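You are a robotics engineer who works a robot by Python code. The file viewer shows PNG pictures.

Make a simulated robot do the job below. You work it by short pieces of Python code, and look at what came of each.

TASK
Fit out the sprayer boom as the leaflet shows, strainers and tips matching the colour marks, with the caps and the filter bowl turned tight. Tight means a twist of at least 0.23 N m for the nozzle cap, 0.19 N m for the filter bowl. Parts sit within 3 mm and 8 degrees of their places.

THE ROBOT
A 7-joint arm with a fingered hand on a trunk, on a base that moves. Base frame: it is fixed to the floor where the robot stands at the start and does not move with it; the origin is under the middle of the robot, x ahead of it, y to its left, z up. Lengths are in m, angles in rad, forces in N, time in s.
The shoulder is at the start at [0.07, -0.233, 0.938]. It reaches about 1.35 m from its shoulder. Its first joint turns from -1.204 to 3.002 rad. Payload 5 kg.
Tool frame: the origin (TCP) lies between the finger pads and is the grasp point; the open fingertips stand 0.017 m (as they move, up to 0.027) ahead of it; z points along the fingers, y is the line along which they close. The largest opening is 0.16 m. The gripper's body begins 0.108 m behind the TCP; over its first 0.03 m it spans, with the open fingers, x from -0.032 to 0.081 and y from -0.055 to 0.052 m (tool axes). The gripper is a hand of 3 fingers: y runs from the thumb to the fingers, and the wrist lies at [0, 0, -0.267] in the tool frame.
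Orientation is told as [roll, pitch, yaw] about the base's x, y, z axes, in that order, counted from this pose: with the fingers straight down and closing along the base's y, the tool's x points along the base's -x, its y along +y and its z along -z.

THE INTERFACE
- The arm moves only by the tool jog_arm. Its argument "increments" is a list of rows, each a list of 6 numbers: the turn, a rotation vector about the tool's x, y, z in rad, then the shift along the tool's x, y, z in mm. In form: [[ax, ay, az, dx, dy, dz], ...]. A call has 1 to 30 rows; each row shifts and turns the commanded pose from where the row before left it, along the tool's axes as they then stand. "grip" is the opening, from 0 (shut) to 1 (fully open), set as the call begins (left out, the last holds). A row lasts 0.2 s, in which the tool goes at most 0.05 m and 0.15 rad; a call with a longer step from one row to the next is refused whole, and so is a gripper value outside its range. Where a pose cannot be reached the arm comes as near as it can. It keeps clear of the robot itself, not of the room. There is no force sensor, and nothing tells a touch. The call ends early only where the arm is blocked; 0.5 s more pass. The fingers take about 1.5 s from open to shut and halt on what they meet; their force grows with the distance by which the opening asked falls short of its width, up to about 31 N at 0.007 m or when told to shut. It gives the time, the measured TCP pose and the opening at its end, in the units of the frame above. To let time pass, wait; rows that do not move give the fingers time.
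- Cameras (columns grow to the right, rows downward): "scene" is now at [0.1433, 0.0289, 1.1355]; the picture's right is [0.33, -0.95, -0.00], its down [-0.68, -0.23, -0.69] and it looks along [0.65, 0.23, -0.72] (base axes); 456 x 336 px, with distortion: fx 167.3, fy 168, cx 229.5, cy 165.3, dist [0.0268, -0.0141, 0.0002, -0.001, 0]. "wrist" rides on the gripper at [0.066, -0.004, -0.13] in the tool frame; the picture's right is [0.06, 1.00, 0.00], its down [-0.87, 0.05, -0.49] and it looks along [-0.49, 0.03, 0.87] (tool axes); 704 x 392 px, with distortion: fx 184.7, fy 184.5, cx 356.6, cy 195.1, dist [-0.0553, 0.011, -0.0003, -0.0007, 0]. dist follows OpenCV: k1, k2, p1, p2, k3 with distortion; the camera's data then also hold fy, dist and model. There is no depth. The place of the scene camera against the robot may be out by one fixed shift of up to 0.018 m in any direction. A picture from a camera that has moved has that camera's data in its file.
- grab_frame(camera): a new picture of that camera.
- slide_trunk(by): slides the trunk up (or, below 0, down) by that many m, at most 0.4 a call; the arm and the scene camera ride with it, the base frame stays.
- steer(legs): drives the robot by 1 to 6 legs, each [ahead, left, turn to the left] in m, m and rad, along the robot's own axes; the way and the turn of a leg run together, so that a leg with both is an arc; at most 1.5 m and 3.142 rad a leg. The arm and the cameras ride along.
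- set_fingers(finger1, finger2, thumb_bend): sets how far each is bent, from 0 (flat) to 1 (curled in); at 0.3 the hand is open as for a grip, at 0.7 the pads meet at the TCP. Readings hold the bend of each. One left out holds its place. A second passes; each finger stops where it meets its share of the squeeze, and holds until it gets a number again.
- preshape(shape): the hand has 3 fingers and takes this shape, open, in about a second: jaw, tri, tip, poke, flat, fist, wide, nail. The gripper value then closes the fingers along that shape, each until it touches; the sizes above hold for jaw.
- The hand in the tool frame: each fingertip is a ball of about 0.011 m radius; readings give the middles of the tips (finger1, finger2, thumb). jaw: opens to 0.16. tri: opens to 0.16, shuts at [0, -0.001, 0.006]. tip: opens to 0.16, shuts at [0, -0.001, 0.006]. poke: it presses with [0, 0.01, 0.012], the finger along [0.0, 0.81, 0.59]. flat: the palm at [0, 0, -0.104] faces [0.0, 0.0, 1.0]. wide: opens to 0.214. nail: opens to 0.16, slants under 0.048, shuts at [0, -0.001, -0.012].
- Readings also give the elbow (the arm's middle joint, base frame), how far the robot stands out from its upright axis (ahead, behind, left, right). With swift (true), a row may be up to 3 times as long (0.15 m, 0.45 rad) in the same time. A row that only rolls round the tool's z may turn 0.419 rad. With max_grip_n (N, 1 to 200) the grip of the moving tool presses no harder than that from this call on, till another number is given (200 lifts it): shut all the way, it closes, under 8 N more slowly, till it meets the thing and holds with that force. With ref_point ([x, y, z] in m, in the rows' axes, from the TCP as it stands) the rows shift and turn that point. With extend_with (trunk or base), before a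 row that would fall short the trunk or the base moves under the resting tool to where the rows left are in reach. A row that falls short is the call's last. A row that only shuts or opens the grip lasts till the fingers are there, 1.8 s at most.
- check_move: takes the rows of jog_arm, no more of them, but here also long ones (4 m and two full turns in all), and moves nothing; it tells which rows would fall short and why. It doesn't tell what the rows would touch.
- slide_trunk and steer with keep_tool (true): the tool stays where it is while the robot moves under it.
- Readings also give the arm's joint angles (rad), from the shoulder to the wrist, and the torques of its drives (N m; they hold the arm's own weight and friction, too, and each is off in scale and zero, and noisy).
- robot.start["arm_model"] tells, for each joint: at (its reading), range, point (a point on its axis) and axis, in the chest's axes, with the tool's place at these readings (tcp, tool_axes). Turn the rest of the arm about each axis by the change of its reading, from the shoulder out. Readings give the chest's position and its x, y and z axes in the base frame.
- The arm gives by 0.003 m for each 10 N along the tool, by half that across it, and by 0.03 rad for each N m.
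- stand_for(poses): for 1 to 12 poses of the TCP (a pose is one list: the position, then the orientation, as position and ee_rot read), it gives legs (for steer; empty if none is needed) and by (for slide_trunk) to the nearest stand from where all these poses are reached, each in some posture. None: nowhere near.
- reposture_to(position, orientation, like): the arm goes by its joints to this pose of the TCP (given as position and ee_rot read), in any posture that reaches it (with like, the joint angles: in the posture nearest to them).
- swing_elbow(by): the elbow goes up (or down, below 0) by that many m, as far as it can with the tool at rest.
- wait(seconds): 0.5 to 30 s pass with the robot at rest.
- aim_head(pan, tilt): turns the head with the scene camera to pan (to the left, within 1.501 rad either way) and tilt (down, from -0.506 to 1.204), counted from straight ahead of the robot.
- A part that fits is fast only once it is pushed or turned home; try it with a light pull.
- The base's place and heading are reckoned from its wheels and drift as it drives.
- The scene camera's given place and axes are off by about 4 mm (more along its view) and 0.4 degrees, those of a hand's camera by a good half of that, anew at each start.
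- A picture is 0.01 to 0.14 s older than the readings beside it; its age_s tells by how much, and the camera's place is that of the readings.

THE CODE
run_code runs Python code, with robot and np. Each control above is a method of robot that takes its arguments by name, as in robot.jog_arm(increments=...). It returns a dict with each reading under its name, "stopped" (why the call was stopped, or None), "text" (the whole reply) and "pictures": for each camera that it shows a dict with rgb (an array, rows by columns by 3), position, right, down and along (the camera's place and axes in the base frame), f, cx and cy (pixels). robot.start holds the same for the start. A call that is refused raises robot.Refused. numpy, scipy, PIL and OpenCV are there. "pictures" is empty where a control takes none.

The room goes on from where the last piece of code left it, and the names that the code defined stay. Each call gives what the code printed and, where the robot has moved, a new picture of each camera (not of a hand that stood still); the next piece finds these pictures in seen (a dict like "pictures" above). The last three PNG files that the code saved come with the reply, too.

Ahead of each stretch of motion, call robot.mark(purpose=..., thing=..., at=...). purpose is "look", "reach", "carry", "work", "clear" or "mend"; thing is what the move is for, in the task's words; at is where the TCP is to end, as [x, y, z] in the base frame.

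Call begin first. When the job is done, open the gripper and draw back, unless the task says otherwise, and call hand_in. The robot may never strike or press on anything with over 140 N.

Request:
begin()

```text
The code runs in /workdir/runs/start0.
time_s: 0.0
position: [0.8015, -0.0187, 1.1297]
ee_rot: [0.0, 0.003, -0.002]
width: 0.1599
shape: jaw
bend: [0.3, 0.3, 0.3]
fingertips: [[0.0153, 0.0901, 0.0064], [-0.0148, 0.0902, 0.007], [-0.0009, -0.0922, 0.0054]]
joint angles: [2.606, -0.049, -2.487, 1.136, -1.463, 1.285, 0.714]
joint torques: [39.59, 12.42, 1.88, -14.69, -0.12, -0.15, -0.44]
elbow: [0.384, -0.1806, 1.4047]
trunk travel left (down, up): [-0.328, 0.612]
robot x, y, heading: [0.0003, 0.0001, 0.001]
stands out: [0.86, 0.28, 0.28, 0.311]
chest position: [0.0035, -0.0009, 0.937]
chest axes: [[1.0, 0.0, -0.0042], [0.0, 1.0, 0.0015], [0.0042, -0.0015, 1.0]]
head pan, tilt: [0.333, 0.805]
at 0 s; pictures: scene, wrist
```

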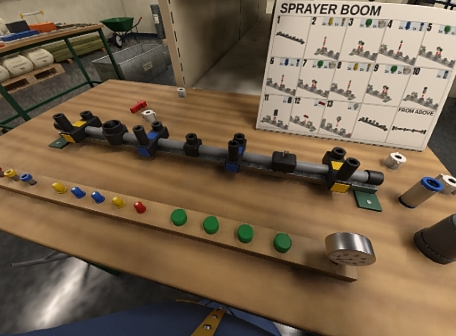

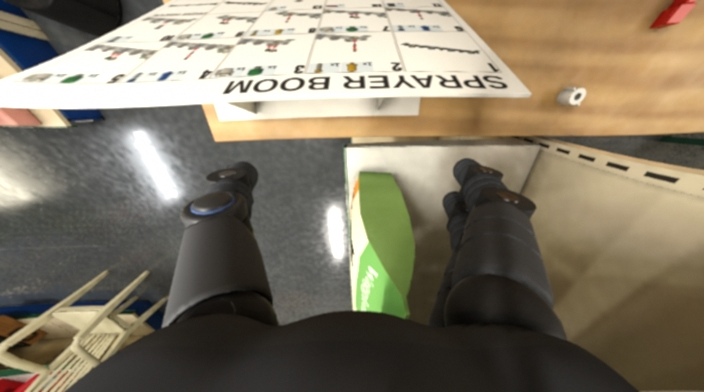

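```python
import numpy as np, cv2, os
from PIL import Image
print(os.getcwd())
s=robot.start
print({k:(v if k not in('pictures','text') else None) for k,v in s.items()})
for c,p in s['pictures'].items():
    print(c,{k:(v if k!='rgb' else v.shape) for k,v in p.items()})
def up(rgb,box=None,k=3,name='a.png'):
    im=Image.fromarray(rgb)
    if box: im=im.crop(box)
    im=im.resize((int(im.width*k),int(im.height*k)),Image.LANCZOS); im.save(name)
up(s['pictures']['scene']['rgb'],None,3,'s0.png')
up(s['pictures']['scene']['rgb'],(250,0,456,160),7,'s1.png')
```

```text
/workdir/runs/start0
{'stopped': None, 'text': None, 'time_s': 0.0, 'position': [0.8015, -0.0187, 1.1297], 'ee_rot': [0.0, 0.003, -0.002], 'width': 0.1599, 'shape': 'jaw', 'bend': [0.3, 0.3, 0.3], 'fingertips': [[0.0153, 0.0901, 0.0064], [-0.0148, 0.0902, 0.007], [-0.0009, -0.0922, 0.0054]], 'joint angles': [2.606, -0.049, -2.487, 1.136, -1.463, 1.285, 0.714], 'joint torques': [39.59, 12.42, 1.88, -14.69, -0.12, -0.15, -0.44], 'elbow': [0.384, -0.1806, 1.4047], 'trunk travel left (down, up)': [-0.328, 0.612], 'robot x, y, heading': [0.0003, 0.0001, 0.001], 'stands out': [0.86, 0.28, 0.28, 0.311], 'chest position': [0.0035, -0.0009, 0.937], 'chest axes': [[1.0, 0.0, -0.0042], [0.0, 1.0, 0.0015], [0.0042, -0.0015, 1.0]], 'head pan, tilt': [0.333, 0.805], 'pictures': None, 'arm_model': {'at': [2.60578, -0.04887, -2.48657, 1.13586, -1.46224, 1.28509, 0.71401], 'range': [[-1.15192, 2.96706], [-0.40143, 2.56563], [-2.56563, 2.56563], [0.03491, 2.51327], [-1.46608, 1.46608], [-2.00713, 2.00713], [-3.00197, 3.00197]], 'point': [[0.0661, -0.1439, 0.001], [0.0661, -0.2318, 0.0012], [0.1514, -0.2233, 0.1462], [0.3757, -0.1807, 0.4685], [0.73, 0.0541, 0.4936], [0.7894, -0.0143, 0.4677], [0.7898, -0.0144, 0.4127]], 'axis':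 [[0.0, -1.0, 0.0015], [0.8619, -0.0008, -0.507], [0.5064, 0.0502, 0.8608], [-0.5447, 0.7925, 0.2742], [0.1776, -0.2105, 0.9613], [0.7558, 0.6548, 0.0038], [0.0072, -0.0026, -1.0]], 'slides': [False, False, False, False, False, False, False], 'tcp': [0.7913, -0.0149, 0.2009], 'tool_axes': [[-1.0, 0.0001, -0.0072], [0.0001, 1.0, -0.0026], [0.0072, -0.0026, -1.0]]}}
scene {'position': array([0.1433, 0.0289, 1.1355]), 'right': array([ 0.3266, -0.9452, -0.0028]), 'down': array([-0.6844, -0.2345, -0.6904]), 'along': array([ 0.6519,  0.2274, -0.7234]), 'f': 167.3, 'cx': 229.5, 'cy': 165.3, 'fy': 168.0, 'dist': array([ 0.0268, -0.0141,  0.0002, -0.001 ,  0.    ]), 'model': 'radial', 'age_s': 0.024, 'rgb': (336, 456, 3)}
wrist {'position': array([ 0.7352, -0.0225,  1.2615]), 'right': array([-6.32e-02,  9.98e-01,  9.00e-04]), 'down': array([0.87  , 0.0547, 0.49  ]), 'along': array([ 0.4891,  0.0317, -0.8717]), 'f': 184.7, 'cx': 356.6, 'cy': 195.1, 'fy': 184.5, 'dist': array([-0.0553,  0.011 , -0.0003, -0.0007,  0.    ]), 'model': 'radial', 'age_s': 0.051, 'rgb': (392, 704, 3)}
at 0 s; pictures: s0.png, s1.png
```

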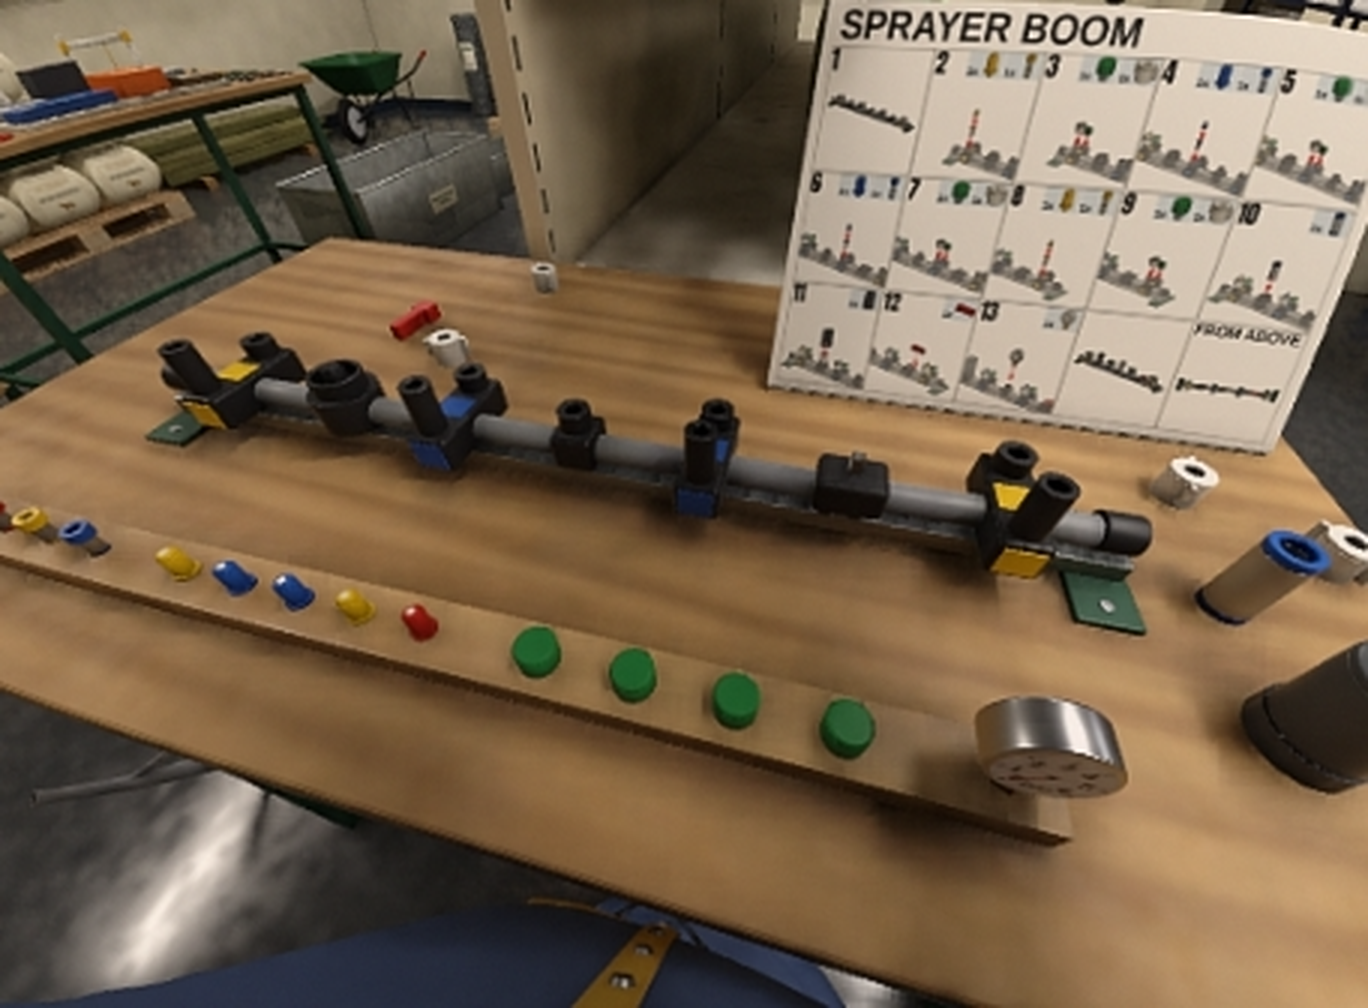

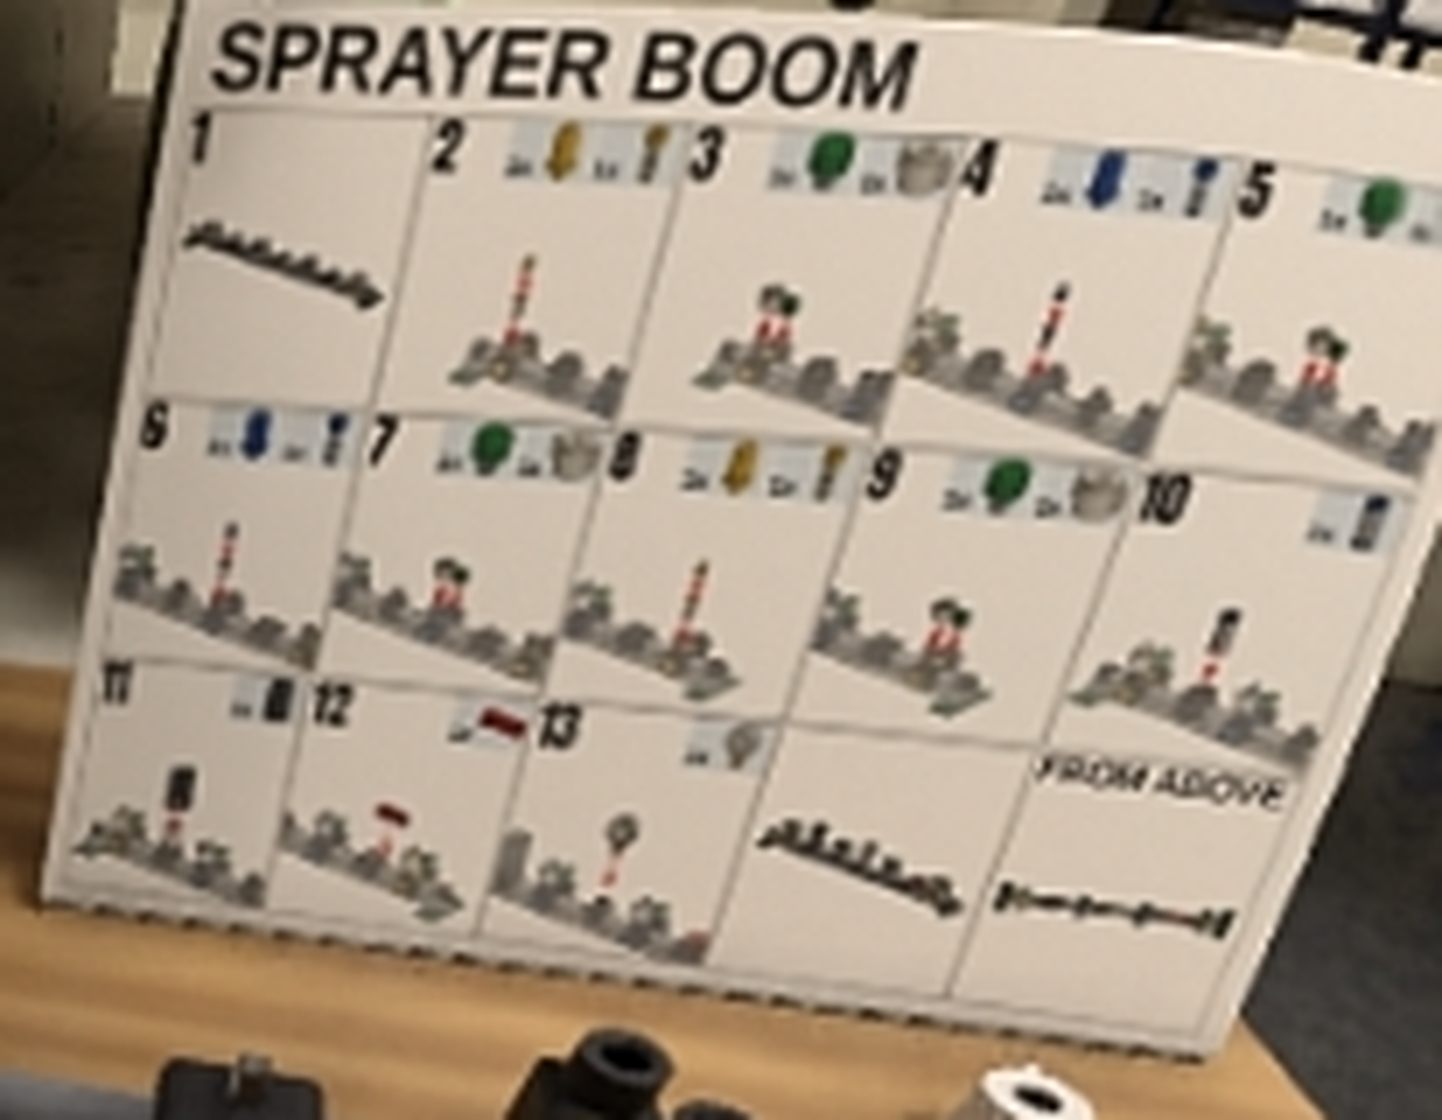

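```python
import pickle
PICS={}
PICS['s0']=s['pictures']['scene']; PICS['w0']=s['pictures']['wrist']
robot.mark(purpose="look",thing="parts on the table",at=[0.8015,-0.0187,1.1297])
r=robot.aim_head(pan=0.85,tilt=0.85); print(r['text'])
p=robot.grab_frame(camera='scene')['pictures']['scene']; PICS['s1']=p
up(p['rgb'],None,3,'a1.png')
r=robot.aim_head(pan=-0.35,tilt=0.75)
p=robot.grab_frame(camera='scene')['pictures']['scene']; PICS['s2']=p
up(p['rgb'],None,3,'a2.png')
print({k:v for k,v in p.items() if k!='rgb'})
```

```text
time_s: 1.3
position: [0.8017, -0.0189, 1.1297]
ee_rot: [0.001, 0.003, -0.002]
width: 0.1599
shape: jaw
bend: [0.3, 0.3, 0.3]
fingertips: [[0.0153, 0.0901, 0.0064], [-0.0148, 0.0902, 0.007], [-0.0009, -0.0922, 0.0054]]
joint angles: [2.606, -0.049, -2.489, 1.134, -1.463, 1.288, 0.712]
joint torques: [39.53, 12.1, 2.16, -14.58, -0.21, -0.14, -0.42]
elbow: [0.3814, -0.1824, 1.4054]
trunk travel left (down, up): [-0.328, 0.612]
robot x, y, heading: [0.0003, 0.0001, 0.001]
stands out: [0.861, 0.28, 0.28, 0.311]
chest position: [0.0035, -0.0009, 0.937]
chest axes: [[1.0, 0.0, -0.0042], [0.0, 1.0, 0.0015], [0.0042, -0.0015, 1.0]]
head pan, tilt: [0.852, 0.848]
{'position': array([ 0.1459, -0.0349,  1.1406]), 'right': array([-0.3422, -0.9396,  0.    ]), 'down': array([-0.6442,  0.2346, -0.728 ]), 'along': array([ 0.6841, -0.2491, -0.6856]), 'f': 167.3, 'cx': 229.5, 'cy': 165.3, 'fy': 168.0, 'dist': array([ 0.0268, -0.0141,  0.0002, -0.001 ,  0.    ]), 'model': 'radial', 'age_s': 0.053}
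at 3 s; pictures: scene, wrist, a1.png, a2.png
```

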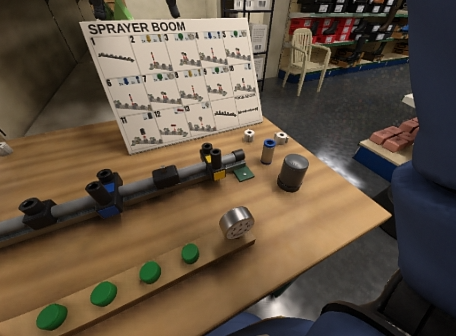

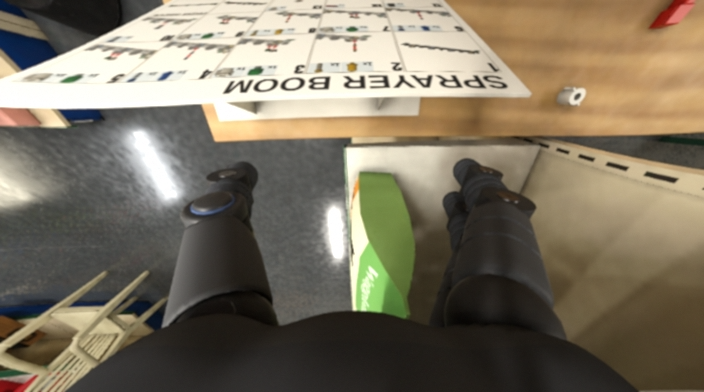

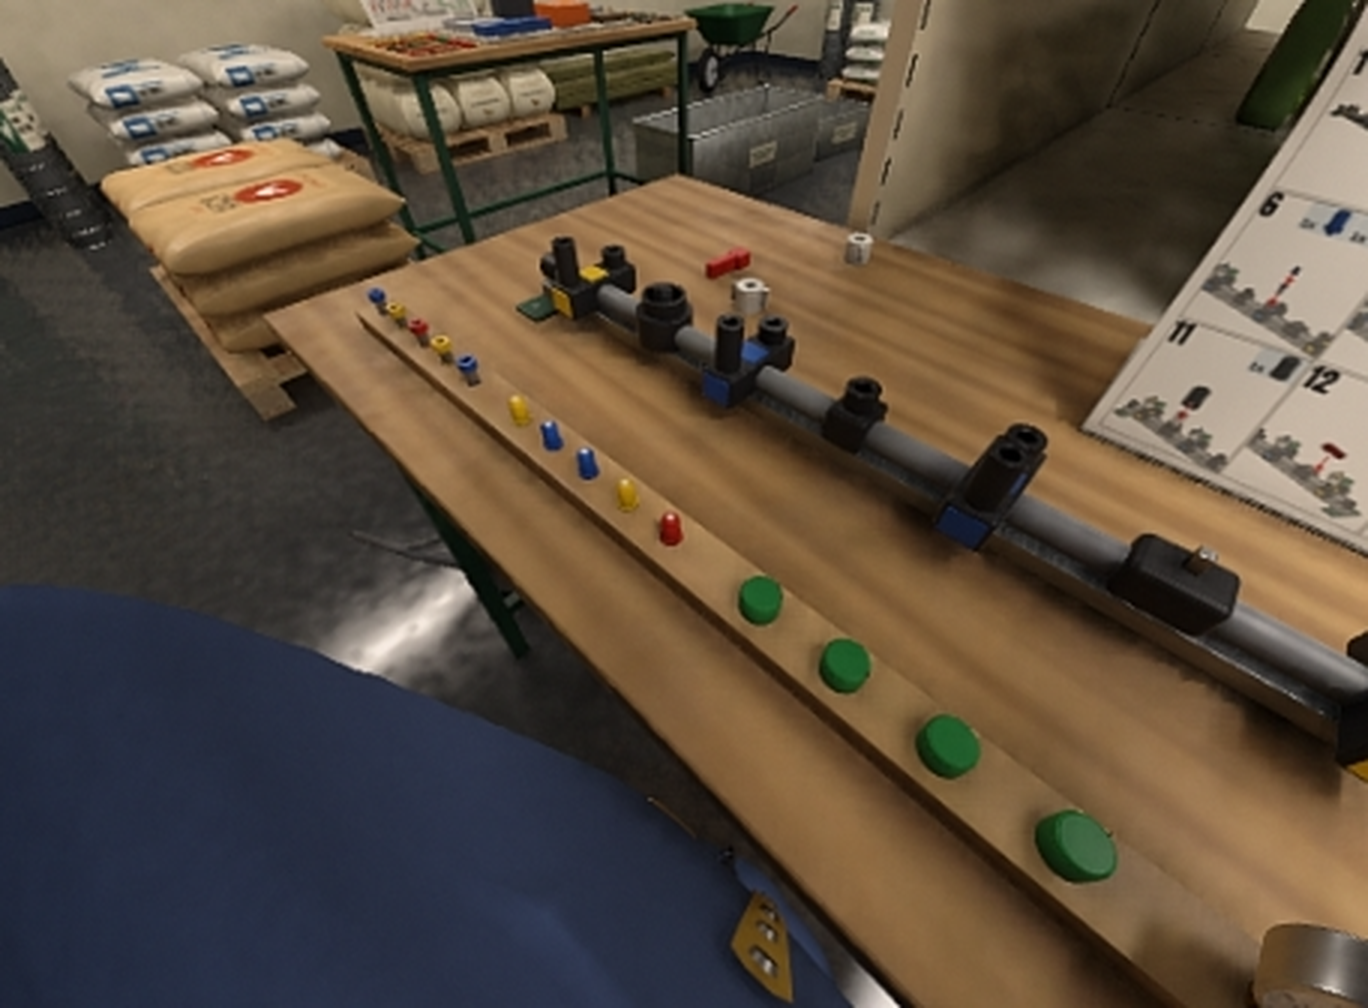

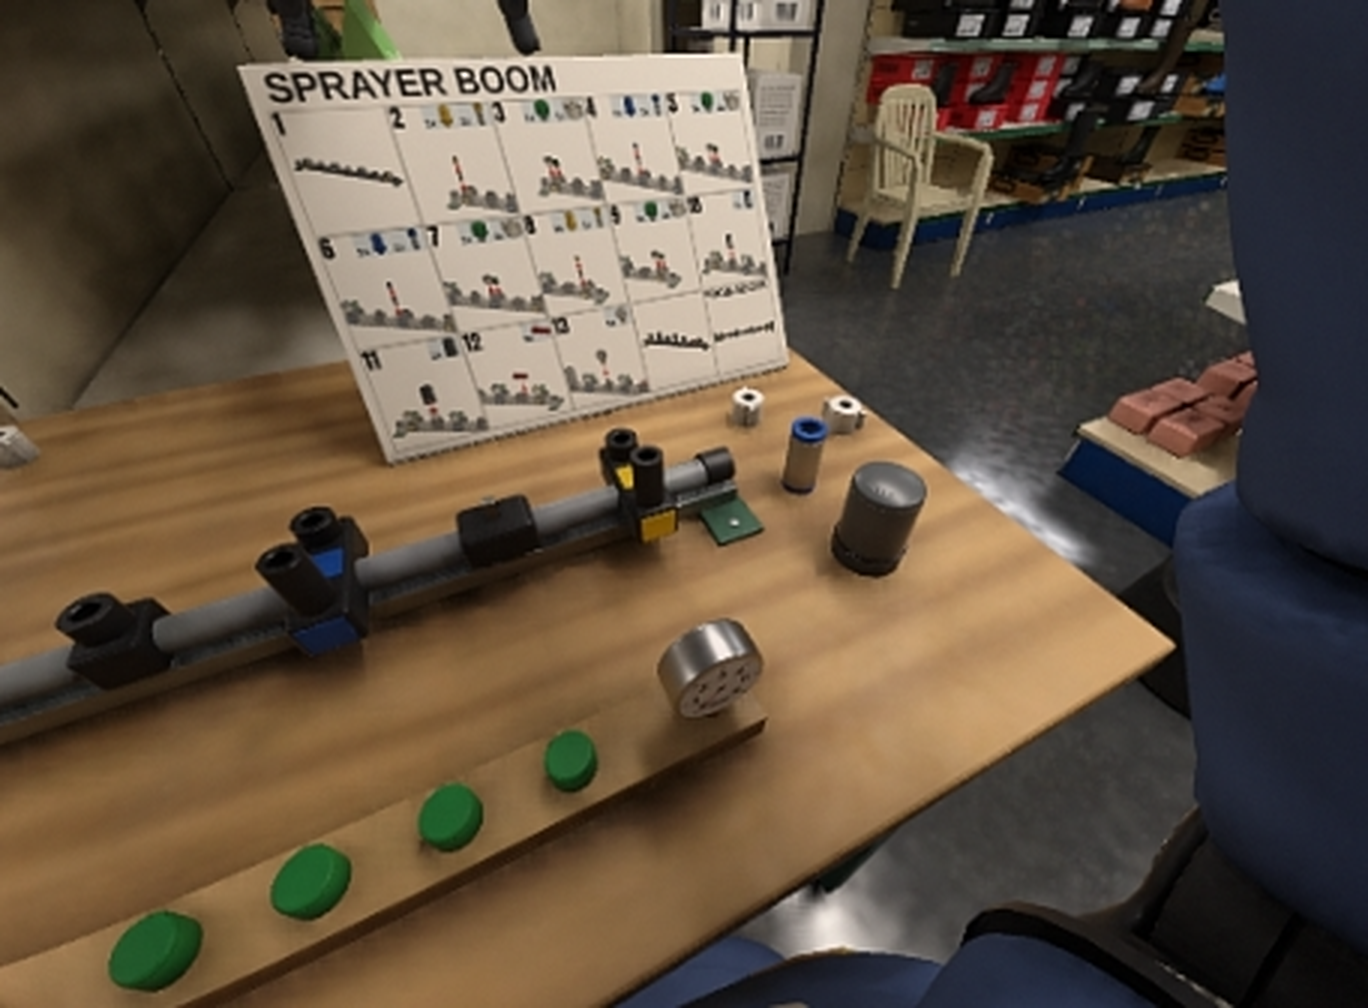

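```python
from scipy.spatial.transform import Rotation as Rot
from scipy.optimize import least_squares
def camK(p): return np.array([[p['f'],0,p['cx']],[0,p.get('fy',p['f']),p['cy']],[0,0,1.]])
def camR(p):
    R=np.array([p['right'],p['down'],p['along']],float).T
    u,_,vt=np.linalg.svd(R); return u@vt
def ray(p,uv):
    n=cv2.undistortPointsIter(np.array([[uv]],float),camK(p),np.array(p['dist'],float),None,None,(cv2.TERM_CRITERIA_COUNT|cv2.TERM_CRITERIA_EPS,100,1e-10))[0,0]
    d=camR(p)@np.array([n[0],n[1],1.]); return np.array(p['position'],float),d/np.linalg.norm(d)
def onz(p,uv,z):
    o,d=ray(p,uv); return o+d*(z-o[2])/d[2]
def proj(p,X):
    X=np.atleast_2d(np.array(X,float)); c=(X-np.array(p['position']))@camR(p)
    x=c[:,0]/c[:,2]; y=c[:,1]/c[:,2]; k1,k2,p1,p2,k3=p['dist']; r2=x*x+y*y
    f=1+k1*r2+k2*r2**2+k3*r2**3
    xd=x*f+2*p1*x*y+p2*(r2+2*x*x); yd=y*f+p1*(r2+2*y*y)+2*p2*x*y
    return np.stack([p['f']*xd+p['cx'],p['fy']*yd+p['cy']],1)
def tri(obs):
    A=np.zeros((3,3));b=np.zeros(3)
    for p,uv in obs:
        o,d=ray(p,uv); M=np.eye(3)-np.outer(d,d); A+=M;b+=M@o
    X=np.linalg.solve(A,b)
    return X,[np.round(proj(p,X)[0]-uv,1) for p,uv in obs]
np.set_printoptions(precision=4,suppress=True,linewidth=150)
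S0,S1,S2,W0=PICS['s0'],PICS['s1'],PICS['s2'],PICS['w0']
print(S1['position'])
def t3(x,y): return ((x+.5)/3-.5,(y+.5)/3-.5)
print('cap top',tri([(S0,t3(543,268)),(S1,t3(858,240)),(W0,(577.5,96.5))]))
print('board TL',tri([(S2,t3(241,67)),(W0,(531,95))]))
print('board BL',tri([(S2,t3(390,463)),(S0,t3(768,386)),(S1,t3(1083,430))]))
print('g4',tri([(S2,t3(571,755)),(S0,t3(848,728)),(S1,t3(1078,848))]))
print('g1',tri([(S2,t3(151,950)),(S0,t3(535,648)),(S1,t3(760,596))]))
up(W0['rgb'],(500,0,704,150),6,'a1.png')
```

```text
[0.1147 0.0667 1.1317]
cap top (array([0.7039, 0.4205, 0.8676]), [array([0.4, 0.5]), array([0.2, 0.1]), array([ 2.1, -0. ])])
board TL (array([0.7254, 0.1086, 1.1128]), [array([1. , 0.6]), array([ 3. , -0.2])])
board BL (array([0.5474, 0.0908, 0.8649]), [array([0. , 0.2]), array([ 0.1, -0.1]), array([-0. , -0.1])])
g4 (array([ 0.2501, -0.0134,  0.8865]), [array([0.2, 0.6]), array([ 0.1, -0.5]), array([ 0.1, -0.2])])
g1 (array([0.2358, 0.1479, 0.8881]), [array([-0.3, -0.7]), array([-0.1,  0.1]), array([-0.1,  0.4])])
at 3 s; pictures: a1.png
```

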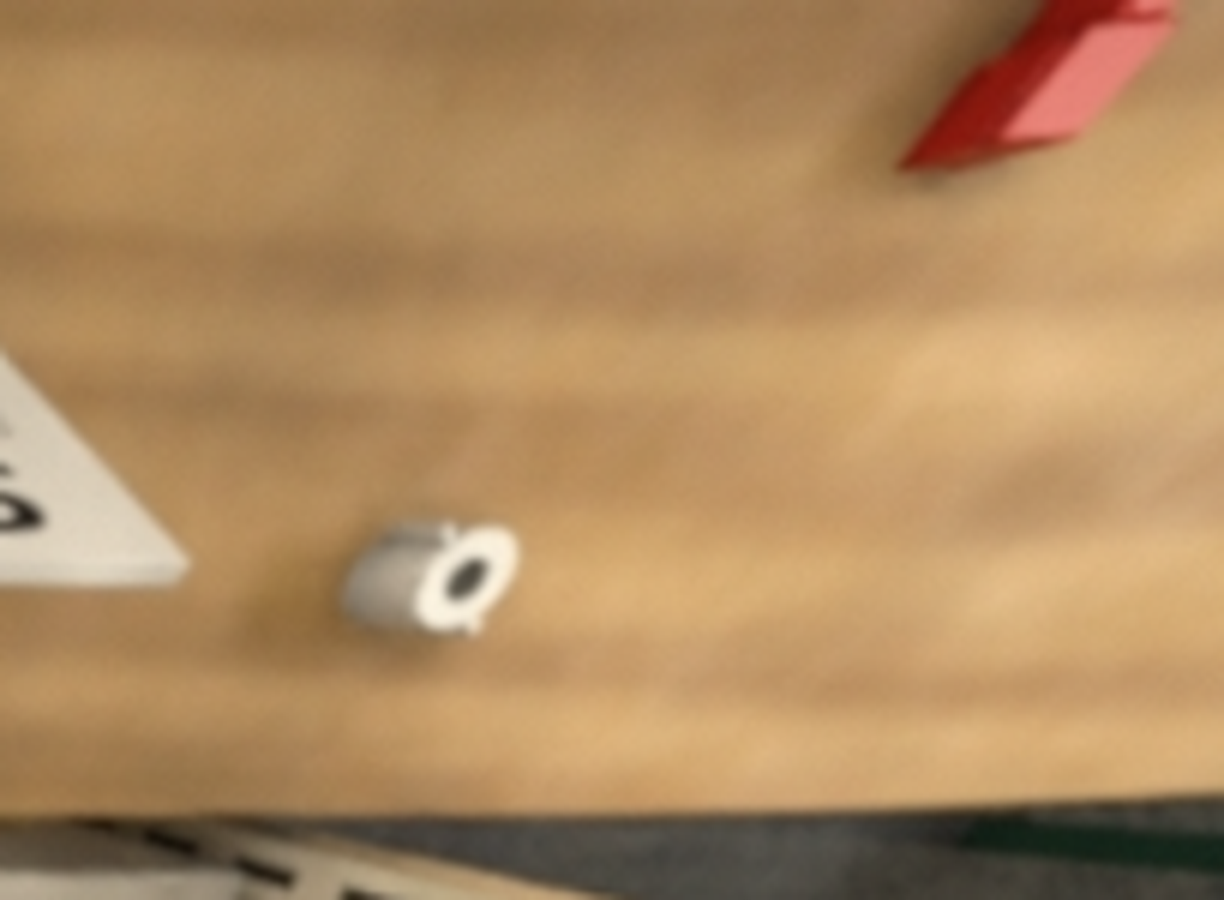

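```python
L={
'n1 front':[(S0,(176,347)),(S1,(563,242))],
'n1 back':[(S0,(255,339)),(S1,(612,251))],
'filter':[(S0,(333,374)),(S1,(663,294))],
'n2 front':[(S0,(413,384)),(S1,(730,321))],
'n2 back':[(S0,(470,372)),(S1,(773,324))],
'gauge port':[(S0,(574,408)),(S1,(863,387)),(S2,(89,609))],
'n3 front':[(S0,(699,430)),(S1,(1009,455)),(S2,(279,561))],
'n3 back':[(S0,(717,409)),(S1,(1026,437)),(S2,(314,519))],
'valve':[(S0,(857,457)),(S1,(1207,554)),(S2,(489,501))],
'n4 front':[(S0,(1059,486)),(S2,(647,456))],
'n4 back':[(S0,(1016,453)),(S2,(621,438))],
'capA':[(S0,(1191,469)),(S2,(747,397))],
'capB':[(S0,(1353,539)),(S2,(843,405))],
'capC':[(S0,(444,336)),(S1,(750,284))],
'element':[(S0,(1296,551)),(S2,(808,428))],
'tipY1':[(S0,(168,552)),(S1,(516,399))],
'tipR':[(S0,(414,610)),(S1,(671,517))],
'strB':[(S0,(75,528)),(S1,(467,361))],
'strY':[(S0,(28,515)),(S1,(441,341))],
'plateR screw':[(S0,(1107,606)),(S2,(734,523))],
}
for k,v in L.items():
    print(k,tri([(p,t3(*uv)) for p,uv in v]))
for k,p,uv in [('tblFR',S2,(1176,648)),('tblFL',S1,(266,314)),('tblBL',S1,(678,174)),('bowl',S2,(868,555)),('railR',S2,(765,728)),('lever',S1,(728,268))]:
    print(k,onz(p,t3(*uv),0.85))
```

```text
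n1 front (array([0.339 , 0.4956, 0.9417]), [array([0. , 0.1]), array([-0. , -0.1])])
n1 back (array([0.3923, 0.5   , 0.9185]), [array([0.2, 0.3]), array([-0. , -0.3])])
filter (array([0.368 , 0.3909, 0.9235]), [array([-0. , -0.1]), array([0. , 0.1])])
n2 front (array([0.3544, 0.2973, 0.9438]), [array([-0., -0.]), array([-0.,  0.])])
n2 back (array([0.4116, 0.3039, 0.917 ]), [array([0. , 0.1]), array([ 0. , -0.1])])
gauge port (array([0.3938, 0.2037, 0.9193]), [array([-0.2,  0.1]), array([ 0.1, -0. ]), array([ 0.2, -0. ])])
n3 front (array([0.3679, 0.1009, 0.9452]), [array([0.1, 0.4]), array([-0.1, -0.1]), array([-0.2, -0.3])])
n3 back (array([0.4282, 0.1067, 0.9178]), [array([ 0.2, -0. ]), array([-0.1, -0. ]), array([-0.1,  0.1])])
valve (array([0.4075, 0.006 , 0.9189]), [array([ 0.4, -0.1]), array([-0.5,  0.2]), array([-0.2, -0. ])])
n4 front (array([ 0.3859, -0.094 ,  0.9446]), [array([-0. ,  0.2]), array([-0.1, -0.2])])
n4 back (array([ 0.4455, -0.0901,  0.9174]), [array([-0.,  0.]), array([-0., -0.])])
capA (array([ 0.5205, -0.2302,  0.8786]), [array([-0.1,  0.2]), array([-0. , -0.2])])
capB (array([ 0.4693, -0.3028,  0.8852]), [array([-0.1,  0.5]), array([-0.1, -0.4])])
capC (array([0.5071, 0.4181, 0.8776]), [array([0., 0.]), array([ 0., -0.])])
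element (array([ 0.4103, -0.2273,  0.916 ]), [array([ 0. , -0.2]), array([0. , 0.1])])
tipY1 (array([0.2178, 0.3853, 0.8935]), [array([-0.1, -0.2]), array([0. , 0.1])])
tipR (array([0.2325, 0.2197, 0.8933]), [array([-0. , -0.1]), array([-0. ,  0.1])])
strB (array([0.209 , 0.4428, 0.9025]), [array([0.1, 0.2]), array([-0. , -0.1])])
strY (array([0.2069, 0.49  , 0.8992]), [array([0.1, 0.2]), array([-0. , -0.1])])
plateR screw (array([ 0.3817, -0.1565,  0.8662]), [array([-0. ,  0.2]), array([-0. , -0.1])])
tblFR [ 0.199  -0.3836  0.85  ]
tblFL [0.1068 0.7535 0.85  ]
tblBL [0.7355 0.8051 0.85  ]
bowl [ 0.3305 -0.2448  0.85  ]
railR [ 0.2427 -0.1157  0.85  ]
lever [0.5588 0.5029 0.85  ]
at 3 s; pictures: none, as the robot has not moved
```

```python
AM=s['arm_model']
Q0=np.array(AM['at']); RNG=np.array(AM['range']); PT=np.array(AM['point']); AX=np.array(AM['axis']); AX/=np.linalg.norm(AX,axis=1)[:,None]
R0=np.array([[-1,0,0],[0,1,0],[0,0,-1.]])
def ee2R(e): return Rot.from_euler('xyz',e).as_matrix()@R0
def R2ee(R): return Rot.from_matrix(R@R0.T).as_euler('xyz')
print(ee2R(s['ee_rot']), np.array(AM['tool_axes']).T)
TA=np.array(AM['tool_axes']).T; u,_,vt=np.linalg.svd(TA); TA=u@vt
def fk(q,allp=False):
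    R=np.eye(3);t=np.zeros(3);P=[];A=[]
    for i in range(7):
        P.append(R@PT[i]+t);A.append(R@AX[i])
        Ri=Rot.from_rotvec(AX[i]*(q[i]-Q0[i])).as_matrix()
        t=R@(PT[i]-Ri@PT[i])+t; R=R@Ri
    if allp: return R@np.array(AM['tcp'])+t,R@TA,np.array(P),np.array(A)
    return R@np.array(AM['tcp'])+t,R@TA
def ik(p,R,q,chest=np.array([0.0035,-0.0009,0.937]),w=0.02):
    mid=RNG.mean(1);half=(RNG[:,1]-RNG[:,0])/2
    def f(x):
        t,Rr=fk(x)
        z=(x-mid)/half; z[6]*=0.0
        return np.r_[(t+chest-p)*10,Rot.from_matrix(Rr@R.T).as_rotvec()*3,w*z**3]
    r=least_squares(f,np.clip(q,RNG[:,0]+1e-3,RNG[:,1]-1e-3),bounds=(RNG[:,0],RNG[:,1]),max_nfev=60)
    return r.x,np.linalg.norm(r.fun[:6])
pts={'strB0':(0.195,0.63,0.9),'strB':(0.21,0.44,0.9),'tipR':(0.23,0.22,0.89),'g4':(0.25,-0.013,0.88),'gauge':(0.255,-0.09,0.91),'bowl':(0.33,-0.245,0.91),'capB':(0.47,-0.3,0.87),'capD':(0.70,0.42,0.87),'n1':(0.34,0.5,0.96),'n4':(0.386,-0.094,0.96)}
for dx,dy,dz in [(0,0,0),(-0.15,0,0),(-0.15,0.2,0),(-0.25,0.2,0),(-0.15,0.2,0.2),(-0.25,0.3,0.2)]:
    print('stand',dx,dy,dz)
    for k,p in pts.items():
        q,e=ik(np.array(p)-[dx,dy,dz],R0,Q0)
        m=np.minimum(q-RNG[:,0],RNG[:,1]-q)
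        print('  ',k,np.round(q,2),round(e,3),'margin',round(m[:6].min(),2),'elbow',np.round(fk(q,True)[2][3]+[0,0,0.937+dz],2))
print(robot.stand_for(poses=[list(p)+[0,0,0] for p in pts.values()]))
```

```text
[[-1.     0.002 -0.003]
 [ 0.002  1.     0.   ]
 [ 0.003 -0.    -1.   ]] [[-1.      0.0001  0.0072]
 [ 0.0001  1.     -0.0026]
 [-0.0072 -0.0026 -1.    ]]
stand 0 0 0
   strB0 [ 2.82 -0.4  -1.62  1.67 -0.33  0.8   2.79] 1.132 margin 0.0 elbow [0.22 0.02 1.41]
   strB [ 2.63 -0.38 -1.45  1.78 -0.88  0.83  2.54] 0.0 margin 0.02 elbow [0.31 0.01 1.38]
   tipR [ 2.48 -0.04 -1.38  2.25 -0.95  0.73  2.63] 0.0 margin 0.26 elbow [ 0.4  -0.17  1.39]
   g4 [ 2.97  0.31 -1.96  2.51 -0.4   0.89  2.46] 0.45 margin 0.0 elbow [ 0.17 -0.37  1.47]
   gauge [ 2.97  0.52 -1.96  2.51 -0.63  1.06  2.24] 0.629 margin 0.0 elbow [ 0.17 -0.48  1.43]
   bowl [ 2.97  0.87 -2.17  2.51 -1.21  1.01  1.55] 0.464 margin 0.0 elbow [ 0.15 -0.64  1.32]
   capB [ 2.69  0.96 -2.16  2.41 -1.39  0.68  1.33] 0.0 margin 0.07 elbow [ 0.24 -0.67  1.25]
   capD [ 2.15 -0.4  -1.81  0.98 -1.47  0.71  1.36] 0.075 margin 0.0 elbow [0.49 0.02 1.21]
   n1 [ 2.76 -0.4  -1.74  1.53 -0.63  1.05  2.41] 0.09 margin 0.0 elbow [0.26 0.02 1.4 ]
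   n4 [ 2.62  0.65 -1.69  2.42 -1.2   0.93  1.91] 0.0 margin 0.09 elbow [ 0.3  -0.54  1.35]
stand -0.15 0 0
   strB0 [ 2.55 -0.4  -1.67  1.54 -0.66  0.77  2.42] 1.055 margin 0.0 elbow [0.35 0.02 1.35]
   strB [ 2.54 -0.35 -1.63  1.65 -0.97  0.84  2.24] 0.0 margin 0.05 elbow [ 0.36 -0.    1.36]
   tipR [ 2.45  0.03 -1.62  2.1  -1.01  0.72  2.27] 0.0 margin 0.41 elbow [ 0.42 -0.21  1.37]
   g4 [ 2.46  0.46 -1.69  2.42 -1.09  0.72  2.1 ] 0.0 margin 0.09 elbow [ 0.4  -0.45  1.34]
   gauge [ 2.54  0.63 -1.73  2.45 -1.16  0.81  1.94] 0.0 margin 0.06 elbow [ 0.34 -0.53  1.33]
   bowl [ 2.69  0.84 -2.09  2.36 -1.34  0.76  1.42] 0.0 margin 0.13 elbow [ 0.26 -0.63  1.29]
   capB [ 2.58  0.78 -2.28  2.09 -1.32  0.61  1.13] 0.0 margin 0.15 elbow [ 0.31 -0.61  1.28]
   capD [ 2.2  -0.4  -2.2   0.9  -0.99  0.97  1.49] 0.537 margin 0.0 elbow [0.49 0.02 1.22]
   n1 [ 2.57 -0.4  -1.82  1.34 -0.92  1.01  2.02] 0.223 margin 0.0 elbow [0.34 0.02 1.36]
   n4 [ 2.62  0.54 -2.    2.15 -1.21  0.83  1.57] 0.0 margin 0.26 elbow [ 0.33 -0.49  1.36]
stand -0.15 0.2 0
   strB0 [ 2.54 -0.33 -1.61  1.69 -0.96  0.83  2.28] 0.0 margin 0.07 elbow [ 0.36 -0.01  1.37]
   strB [ 2.47 -0.01 -1.58  2.08 -1.    0.74  2.31] 0.0 margin 0.39 elbow [ 0.41 -0.19  1.38]
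   tipR [ 2.46  0.4  -1.63  2.41 -1.07  0.74  2.18] 0.0 margin 0.11 elbow [ 0.4  -0.42  1.35]
   g4 [ 2.97  0.69 -2.38  2.51 -0.92  0.8   1.65] 0.135 margin 0.0 elbow [ 0.17 -0.57  1.38]
   gauge [ 2.79  0.99 -2.05  2.5  -1.43  0.84  1.41] 0.0 margin 0.02 elbow [ 0.2  -0.68  1.25]
   bowl [ 2.97  0.98 -2.57  2.24 -1.47  0.68  0.92] 0.297 margin 0.0 elbow [ 0.15 -0.69  1.26]
   capB [ 2.74  0.97 -2.56  1.93 -1.47  0.55  0.68] 0.0 margin 0.0 elbow [ 0.22 -0.68  1.24]
   capD [ 2.26 -0.23 -2.27  1.09 -1.11  0.98  1.3 ] 0.0 margin 0.18 elbow [ 0.5  -0.08  1.26]
   n1 [ 2.53 -0.1  -1.77  1.72 -1.04  0.89  1.98] 0.0 margin 0.3 elbow [ 0.39 -0.14  1.39]
   n4 [ 2.8   0.8  -2.27  2.17 -1.39  0.79  1.15] 0.0 margin 0.08 elbow [ 0.23 -0.61  1.32]
stand -0.25 0.2 0
   strB0 [ 2.49 -0.33 -1.73  1.56 -1.    0.86  2.08] 0.0 margin 0.07 elbow [ 0.38 -0.01  1.35]
   strB [ 2.45  0.   -1.73  1.94 -1.03  0.75  2.09] 0.0 margin 0.4 elbow [ 0.43 -0.19  1.37]
   tipR [ 2.46  0.39 -1.81  2.24 -1.1   0.71  1.93] 0.0 margin 0.27 elbow [ 0.41 -0.41  1.35]
   g4 [ 2.59  0.78 -2.06  2.35 -1.28  0.69  1.49] 0.0 margin 0.16 elbow [ 0.3  -0.6   1.29]
   gauge [ 2.73  0.87 -2.2   2.3  -1.38  0.73  1.26] 0.0 margin 0.09 elbow [ 0.24 -0.64  1.28]
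   bowl [ 2.83  0.93 -2.52  2.04 -1.47  0.64  0.8 ] 0.0 margin 0.0 elbow [ 0.2  -0.67  1.27]
   capB [ 2.57  0.84 -2.52  1.7  -1.4   0.59  0.6 ] 0.0 margin 0.05 elbow [ 0.3  -0.63  1.25]
   capD [ 2.12 -0.4  -2.57  0.65 -1.13  1.24  1.08] 0.076 margin 0.0 elbow [0.52 0.   1.18]
   n1 [ 2.51 -0.14 -1.92  1.54 -1.06  0.94  1.78] 0.0 margin 0.26 elbow [ 0.4  -0.12  1.37]
   n4 [ 2.7   0.68 -2.35  1.96 -1.33  0.77  1.03] 0.0 margin 0.13 elbow [ 0.28 -0.56  1.34]
stand -0.15 0.2 0.2
   strB0 [ 2.05 -0.4  -1.6   1.79 -1.2   0.37  2.27] 0.149 margin 0.0 elbow [0.51 0.02 1.37]
   strB [ 2.2  -0.15 -1.73  2.18 -0.99  0.36  2.39] 0.0 margin 0.25 elbow [ 0.51 -0.11  1.46]
   tipR [ 2.59  0.04 -2.24  2.51 -0.46  0.27  2.26] 0.052 margin 0.0 elbow [ 0.38 -0.22  1.61]
   g4 [ 2.55  0.55 -2.57  2.51 -0.75  0.36  1.64] 0.575 margin 0.0 elbow [ 0.36 -0.51  1.53]
   gauge [ 2.65  0.84 -2.57  2.51 -1.02  0.43  1.42] 0.495 margin 0.0 elbow [ 0.28 -0.64  1.47]
   bowl [ 2.65  1.26 -2.48  2.38 -1.47  0.3   1.  ] 0.0 margin 0.0 elbow [ 0.18 -0.76  1.3 ]
   capB [ 2.3   1.17 -2.3   2.02 -1.42  0.22  0.77] 0.0 margin 0.05 elbow [ 0.26 -0.74  1.28]
   capD [ 1.98 -0.16 -2.13  1.17 -1.14  0.61  1.35] 0.0 margin 0.25 elbow [ 0.58 -0.11  1.34]
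   n1 [ 2.25 -0.15 -1.81  1.87 -1.02  0.54  2.09] 0.0 margin 0.25 elbow [ 0.5  -0.11  1.48]
   n4 [ 2.43  0.92 -2.19  2.35 -1.3   0.42  1.33] 0.0 margin 0.16 elbow [ 0.32 -0.66  1.4 ]
stand -0.25 0.3 0.2
   strB0 [ 2.17 -0.24 -1.79  1.89 -1.02  0.44  2.18] 0.0 margin 0.16 elbow [ 0.51 -0.06  1.44]
   strB [ 2.18  0.08 -1.85  2.22 -1.02  0.35  2.15] 0.0 margin 0.3 elbow [ 0.53 -0.24  1.45]
   tipR [ 2.2   0.5  -1.99  2.45 -1.09  0.28  1.89] 0.0 margin 0.07 elbow [ 0.49 -0.47  1.43]
   g4 [ 2.3   1.01 -2.19  2.45 -1.3   0.25  1.35] 0.0 margin 0.07 elbow [ 0.32 -0.69  1.34]
   gauge [ 2.43  1.16 -2.27  2.38 -1.42  0.3   1.13] 0.0 margin 0.04 elbow [ 0.25 -0.73  1.32]
   bowl [ 2.58  1.23 -2.52  2.05 -1.47  0.27  0.68] 0.0 margin 0.0 elbow [ 0.2  -0.75  1.3 ]
   capB [ 2.22  1.09 -2.33  1.65 -1.39  0.27  0.48] 0.0 margin 0.08 elbow [ 0.31 -0.72  1.29]
   capD [ 1.93 -0.12 -2.25  0.95 -1.17  0.7   1.1 ] 0.0 margin 0.28 elbow [ 0.59 -0.14  1.31]
   n1 [ 2.23  0.02 -1.92  1.87 -1.04  0.53  1.88] 0.0 margin 0.42 elbow [ 0.52 -0.21  1.47]
   n4 [ 2.43  0.96 -2.32  2.07 -1.35  0.4   0.97] 0.0 margin 0.12 elbow [ 0.31 -0.67  1.38]
{'stopped': None, 'text': 'legs: [[-0.075, 0.3, 0.0]]\nby: -0.1', 'legs': [[-0.075, 0.3, 0.0]], 'by': -0.1, 'pictures': {}}
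at 3 s; pictures: scene, wrist
```

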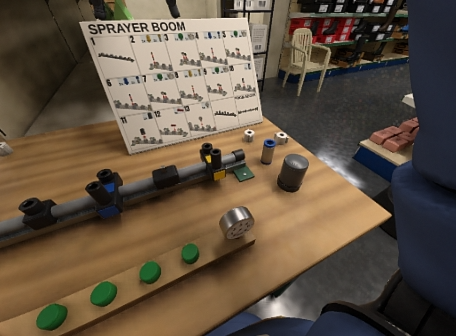

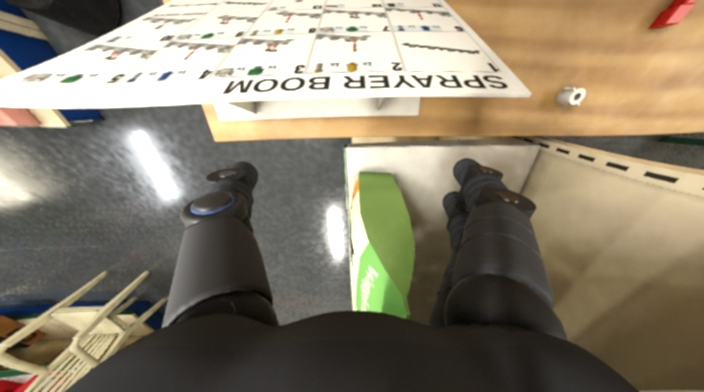

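```python
import itertools,time
pts={'strY0':(0.2,0.58,0.9),'strB0':(0.195,0.63,0.9),'tipR':(0.23,0.28,0.89),'g1':(0.236,0.148,0.88),'g4':(0.25,-0.013,0.88),'gauge':(0.255,-0.09,0.91),'bowl':(0.33,-0.245,0.91),'capB':(0.47,-0.3,0.87),'capD':(0.70,0.42,0.87),'n1':(0.34,0.5,0.96),'n1h':(0.34,0.5,1.05),'n4':(0.386,-0.094,0.96)}
t0=time.time();res=[]
for dx,dy,dz,h in itertools.product([-0.12,-0.2,-0.28],[0.15,0.25],[-0.1,0,0.1],[0,0.3]):
    Rh=Rot.from_euler('z',h).as_matrix(); ms={}
    for k,p in pts.items():
        q,e=ik(Rh.T@(np.array(p)-[dx,dy,dz]),Rh.T@R0,np.array([2.5,0.3,-1.9,2,-1.1,0.7,1.7]))
        m=np.minimum(q-RNG[:,0],RNG[:,1]-q)[:6].min()
        ms[k]=m if e<0.01 else -e
    kk=sorted(ms,key=ms.get)
    res.append((min(ms.values()),dx,dy,dz,h,[(k,round(ms[k],2)) for k in kk[:4]]))
    if time.time()-t0>100: break
for r_ in sorted(res,reverse=True)[:14]: print(r_)
print(time.time()-t0,len(res))
```

```text
(np.float64(2.220446049250313e-16), -0.28, 0.25, 0.1, 0, [('bowl', np.float64(0.0)), ('capD', np.float64(0.0)), ('capB', np.float64(0.08)), ('gauge', np.float64(0.09))])
(np.float64(-0.06341479599401417), -0.2, 0.15, 0, 0, [('strB0', np.float64(-0.06)), ('capD', np.float64(0.0)), ('bowl', np.float64(0.0)), ('capB', np.float64(0.06))])
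(np.float64(-0.12727648171181438), -0.28, 0.25, 0, 0, [('capD', np.float64(-0.13)), ('bowl', np.float64(-0.11)), ('capB', np.float64(0.01)), ('gauge', np.float64(0.05))])
(np.float64(-0.16590976663849222), -0.2, 0.15, -0.1, 0, [('bowl', np.float64(-0.17)), ('capD', np.float64(-0.14)), ('capB', np.float64(0.0)), ('strB0', np.float64(0.0))])
(np.float64(-0.2027316900924477), -0.2, 0.15, 0.1, 0, [('strB0', np.float64(-0.2)), ('g4', np.float64(-0.05)), ('gauge', np.float64(0.0)), ('bowl', np.float64(0.02))])
(np.float64(-0.22199518181475608), -0.2, 0.25, 0.1, 0, [('bowl', np.float64(-0.22)), ('g4', np.float64(-0.09)), ('g1', np.float64(-0.03)), ('capB', np.float64(0.02))])
(np.float64(-0.23967619718040165), -0.28, 0.15, 0.1, 0, [('capD', np.float64(-0.24)), ('strB0', np.float64(-0.15)), ('strY0', np.float64(0.04)), ('bowl', np.float64(0.08))])
(np.float64(-0.2882237227691762), -0.12, 0.15, 0, 0, [('g4', np.float64(-0.29)), ('gauge', np.float64(-0.17)), ('bowl', np.float64(-0.17)), ('strB0', np.float64(-0.06))])
(np.float64(-0.343553240831464), -0.28, 0.15, 0, 0, [('capD', np.float64(-0.34)), ('strB0', np.float64(-0.1)), ('bowl', np.float64(0.05)), ('strY0', np.float64(0.06))])
(np.float64(-0.43377328832629597), -0.28, 0.25, -0.1, 0, [('bowl', np.float64(-0.43)), ('capD', np.float64(-0.34)), ('capB', np.float64(-0.2)), ('n4', np.float64(0.0))])
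(np.float64(-0.46691282628693953), -0.2, 0.25, 0, 0, [('bowl', np.float64(-0.47)), ('capB', np.float64(-0.03)), ('gauge', np.float64(0.0)), ('g4', np.float64(0.06))])
(np.float64(-0.5149667282370769), -0.28, 0.15, -0.1, 0, [('capD', np.float64(-0.51)), ('strB0', np.float64(-0.08)), ('capB', np.float64(0.0)), ('bowl', np.float64(0.02))])
(np.float64(-0.6230076379234627), -0.12, 0.15, 0.1, 0, [('g4', np.float64(-0.62)), ('gauge', np.float64(-0.57)), ('strB0', np.float64(-0.3)), ('g1', np.float64(-0.18))])
(np.float64(-0.6640668155540691), -0.12, 0.15, -0.1, 0, [('bowl', np.float64(-0.66)), ('capB', np.float64(-0.08)), ('strB0', np.float64(0.02)), ('n4', np.float64(0.02))])
9.633422374725342 36
at 3 s; pictures: none, as the robot has not moved
```

```python
from scipy.spatial.transform import Slerp
ST={'last':robot.start}
LOG=[]
def meas(r=None):
    r=r or ST['last']; return np.array(r['position'],float),ee2R(r['ee_rot'])
ST['cmd']=meas(r)
def Rz(a): return Rot.from_euler('z',a).as_matrix()
def Rdown(yaw=0,pitch=0,roll=0): return ee2R([roll,pitch,yaw])
def blend(P,rad):
    P=[np.array(p,float) for p in P]
    Q=[P[0]]
    for p in P[1:]:
        if np.linalg.norm(p-Q[-1])>1e-6: Q.append(p)
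    P=Q
    if len(P)==1: return np.array([P[0],P[0]+1e-9])
    out=[P[0]]
    for i in range(1,len(P)-1):
        a,b,c=P[i-1],P[i],P[i+1]; la,lc=np.linalg.norm(b-a),np.linalg.norm(c-b)
        ra=min(rad,la*(0.5 if i>1 else 0.7)); rc=min(rad,lc*(0.5 if i<len(P)-2 else 0.7))
        p0=b+(a-b)/la*ra; p2=b+(c-b)/lc*rc
        for t in np.linspace(0,1,12): out.append((1-t)**2*p0+2*t*(1-t)*b+t*t*p2)
    out.append(P[-1]); return np.array(out)
def plan(wps,R1=None,v=0.04,w=0.13,rad=0.05,rot=(0.0,1.0),start=None,nmin=1,spin=0):
    p0,Ra=start or ST['cmd']; R1=Ra if R1 is None else R1
    C=blend([p0]+list(wps),rad); S=np.r_[0,np.cumsum(np.linalg.norm(np.diff(C,axis=0),axis=1))]
    rv=Rot.from_matrix(R1@Rz(-spin)@Ra.T if False else Rz(-spin)@R1@Ra.T).as_rotvec()
    for n in range(nmin,200):
        k=np.arange(n)+0.5; sp=np.minimum(1,np.minimum(k,n-k)/2.0+0.1); u=np.r_[0,np.cumsum(sp)]/sp.sum()
        P=np.stack([np.interp(u*S[-1],S,C[:,i]) for i in range(3)],1)
        f=np.clip((u-rot[0])/(rot[1]-rot[0]),0,1)
        Rs=[Rz(spin*x)@Rot.from_rotvec(rv*x).as_matrix()@Ra for x in f]
        rows=[np.r_[Rot.from_matrix(Rs[i].T@Rs[i+1]).as_rotvec(),Rs[i].T@(P[i+1]-P[i])*1000] for i in range(n)]
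        A=np.array(rows)
        if np.linalg.norm(A[:,3:],axis=1).max()<=v*1000 and np.linalg.norm(A[:,:3],axis=1).max()<=w: break
    return [list(map(float,x)) for x in rows],P,Rs
def brief(r):
    p,R=meas(r); pc,Rc=ST['cmd']
    print('t',r['time_s'],'pos',p,'rot',r['ee_rot'],'w',r['width'],'| meas-cmd mm',np.round((p-pc)*1000,1),'mrad',np.round(Rot.from_matrix(R@Rc.T).as_rotvec()*1000,0),'stopped',r['stopped'])
    print('   q',r['joint angles'],'tau',r['joint torques'])
def run(rows,P,Rs,quiet=False,**kw):
    i=0
    while i<len(rows):
        n=min(30,len(rows)-i)
        r=robot.jog_arm(increments=rows[i:i+n],**kw); i+=n
        ST['last']=r; ST['cmd']=(P[i].copy(),Rs[i].copy()); LOG.append({k:v for k,v in r.items() if k!='pictures'})
        if r['stopped']:
            print('STOPPED',r['text']); ST['cmd']=meas(r); break
    if not quiet: brief(r)
    return r
def chk(rows):
    r=robot.check_move(increments=rows[:30]); print(r['text']); return r
# leaflet plane
TL=np.array([0.7254,0.1086,1.1128]);BL=np.array([0.5474,0.0908,0.8649])
print('BR',tri([(S0,t3(1270,452)),(S2,t3(789,366))]),'BR on z',onz(S2,t3(789,366),0.865))
print('10',tri([(S0,t3(1249,214)),(S2,t3(694,205))]),'5',tri([(S0,t3(1290,83)),(S2,t3(669,103))]),'1',tri([(S0,t3(836,59)),(S2,t3(279,124)),(W0,(497,70))]))
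print('2',tri([(S0,t3(941,65)),(S2,t3(398,119)),(W0,(397,66))]),'3',tri([(S0,t3(1053,69)),(S2,t3(498,113)),(W0,(295,69))]))
```

```text
BR (array([ 0.587 , -0.3135,  0.8624]), [array([-0.1,  0.6]), array([-0.1, -0.4])]) BR on z [ 0.5803 -0.3099  0.865 ]
10 (array([ 0.6625, -0.2279,  1.0092]), [array([ 0.1, -0.2]), array([0. , 0.1])]) 5 (array([ 0.6752, -0.209 ,  1.0857]), [array([ 0.2, -0.4]), array([0. , 0.3])]) 1 (array([0.7079, 0.0958, 1.08  ]), [array([-0.5,  0. ]), array([0.8, 0.1]), array([ 0.7, -0.3])])
2 (array([0.7125, 0.0115, 1.0787]), [array([-0. , -0.1]), array([0.8, 0.2]), array([ 1.8, -0. ])]) 3 (array([ 0.7202, -0.0709,  1.0795]), [array([-0. , -0.6]), array([1.6, 0. ]), array([4.6, 0.4])])
at 3 s; pictures: none, as the robot has not moved
```

```python
tgt=[0.578,-0.11,0.995]
rows,P,Rs=plan([[0.79,-0.025,1.2],[0.65,-0.08,1.19],tgt],Rdown(0.098,-0.44),rot=(0.15,1.0),v=0.04)
print(len(rows)); c=chk(rows)
```

```text
12
would fall short: row 2 (row 2: joint 3, 5 at its end (1 is at the shoulder); short by 0.023 m and 0.017 rad; another posture of the arm reaches the last pose; with extend_with the robot looks for a place from which the rows are in reach)
fingertips at the last pose, as now bent (base frame): [[0.557, -0.02, 0.984], [0.584, -0.018, 0.997], [0.588, -0.2, 0.993]]
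at 3 s; pictures: scene, wrist
```

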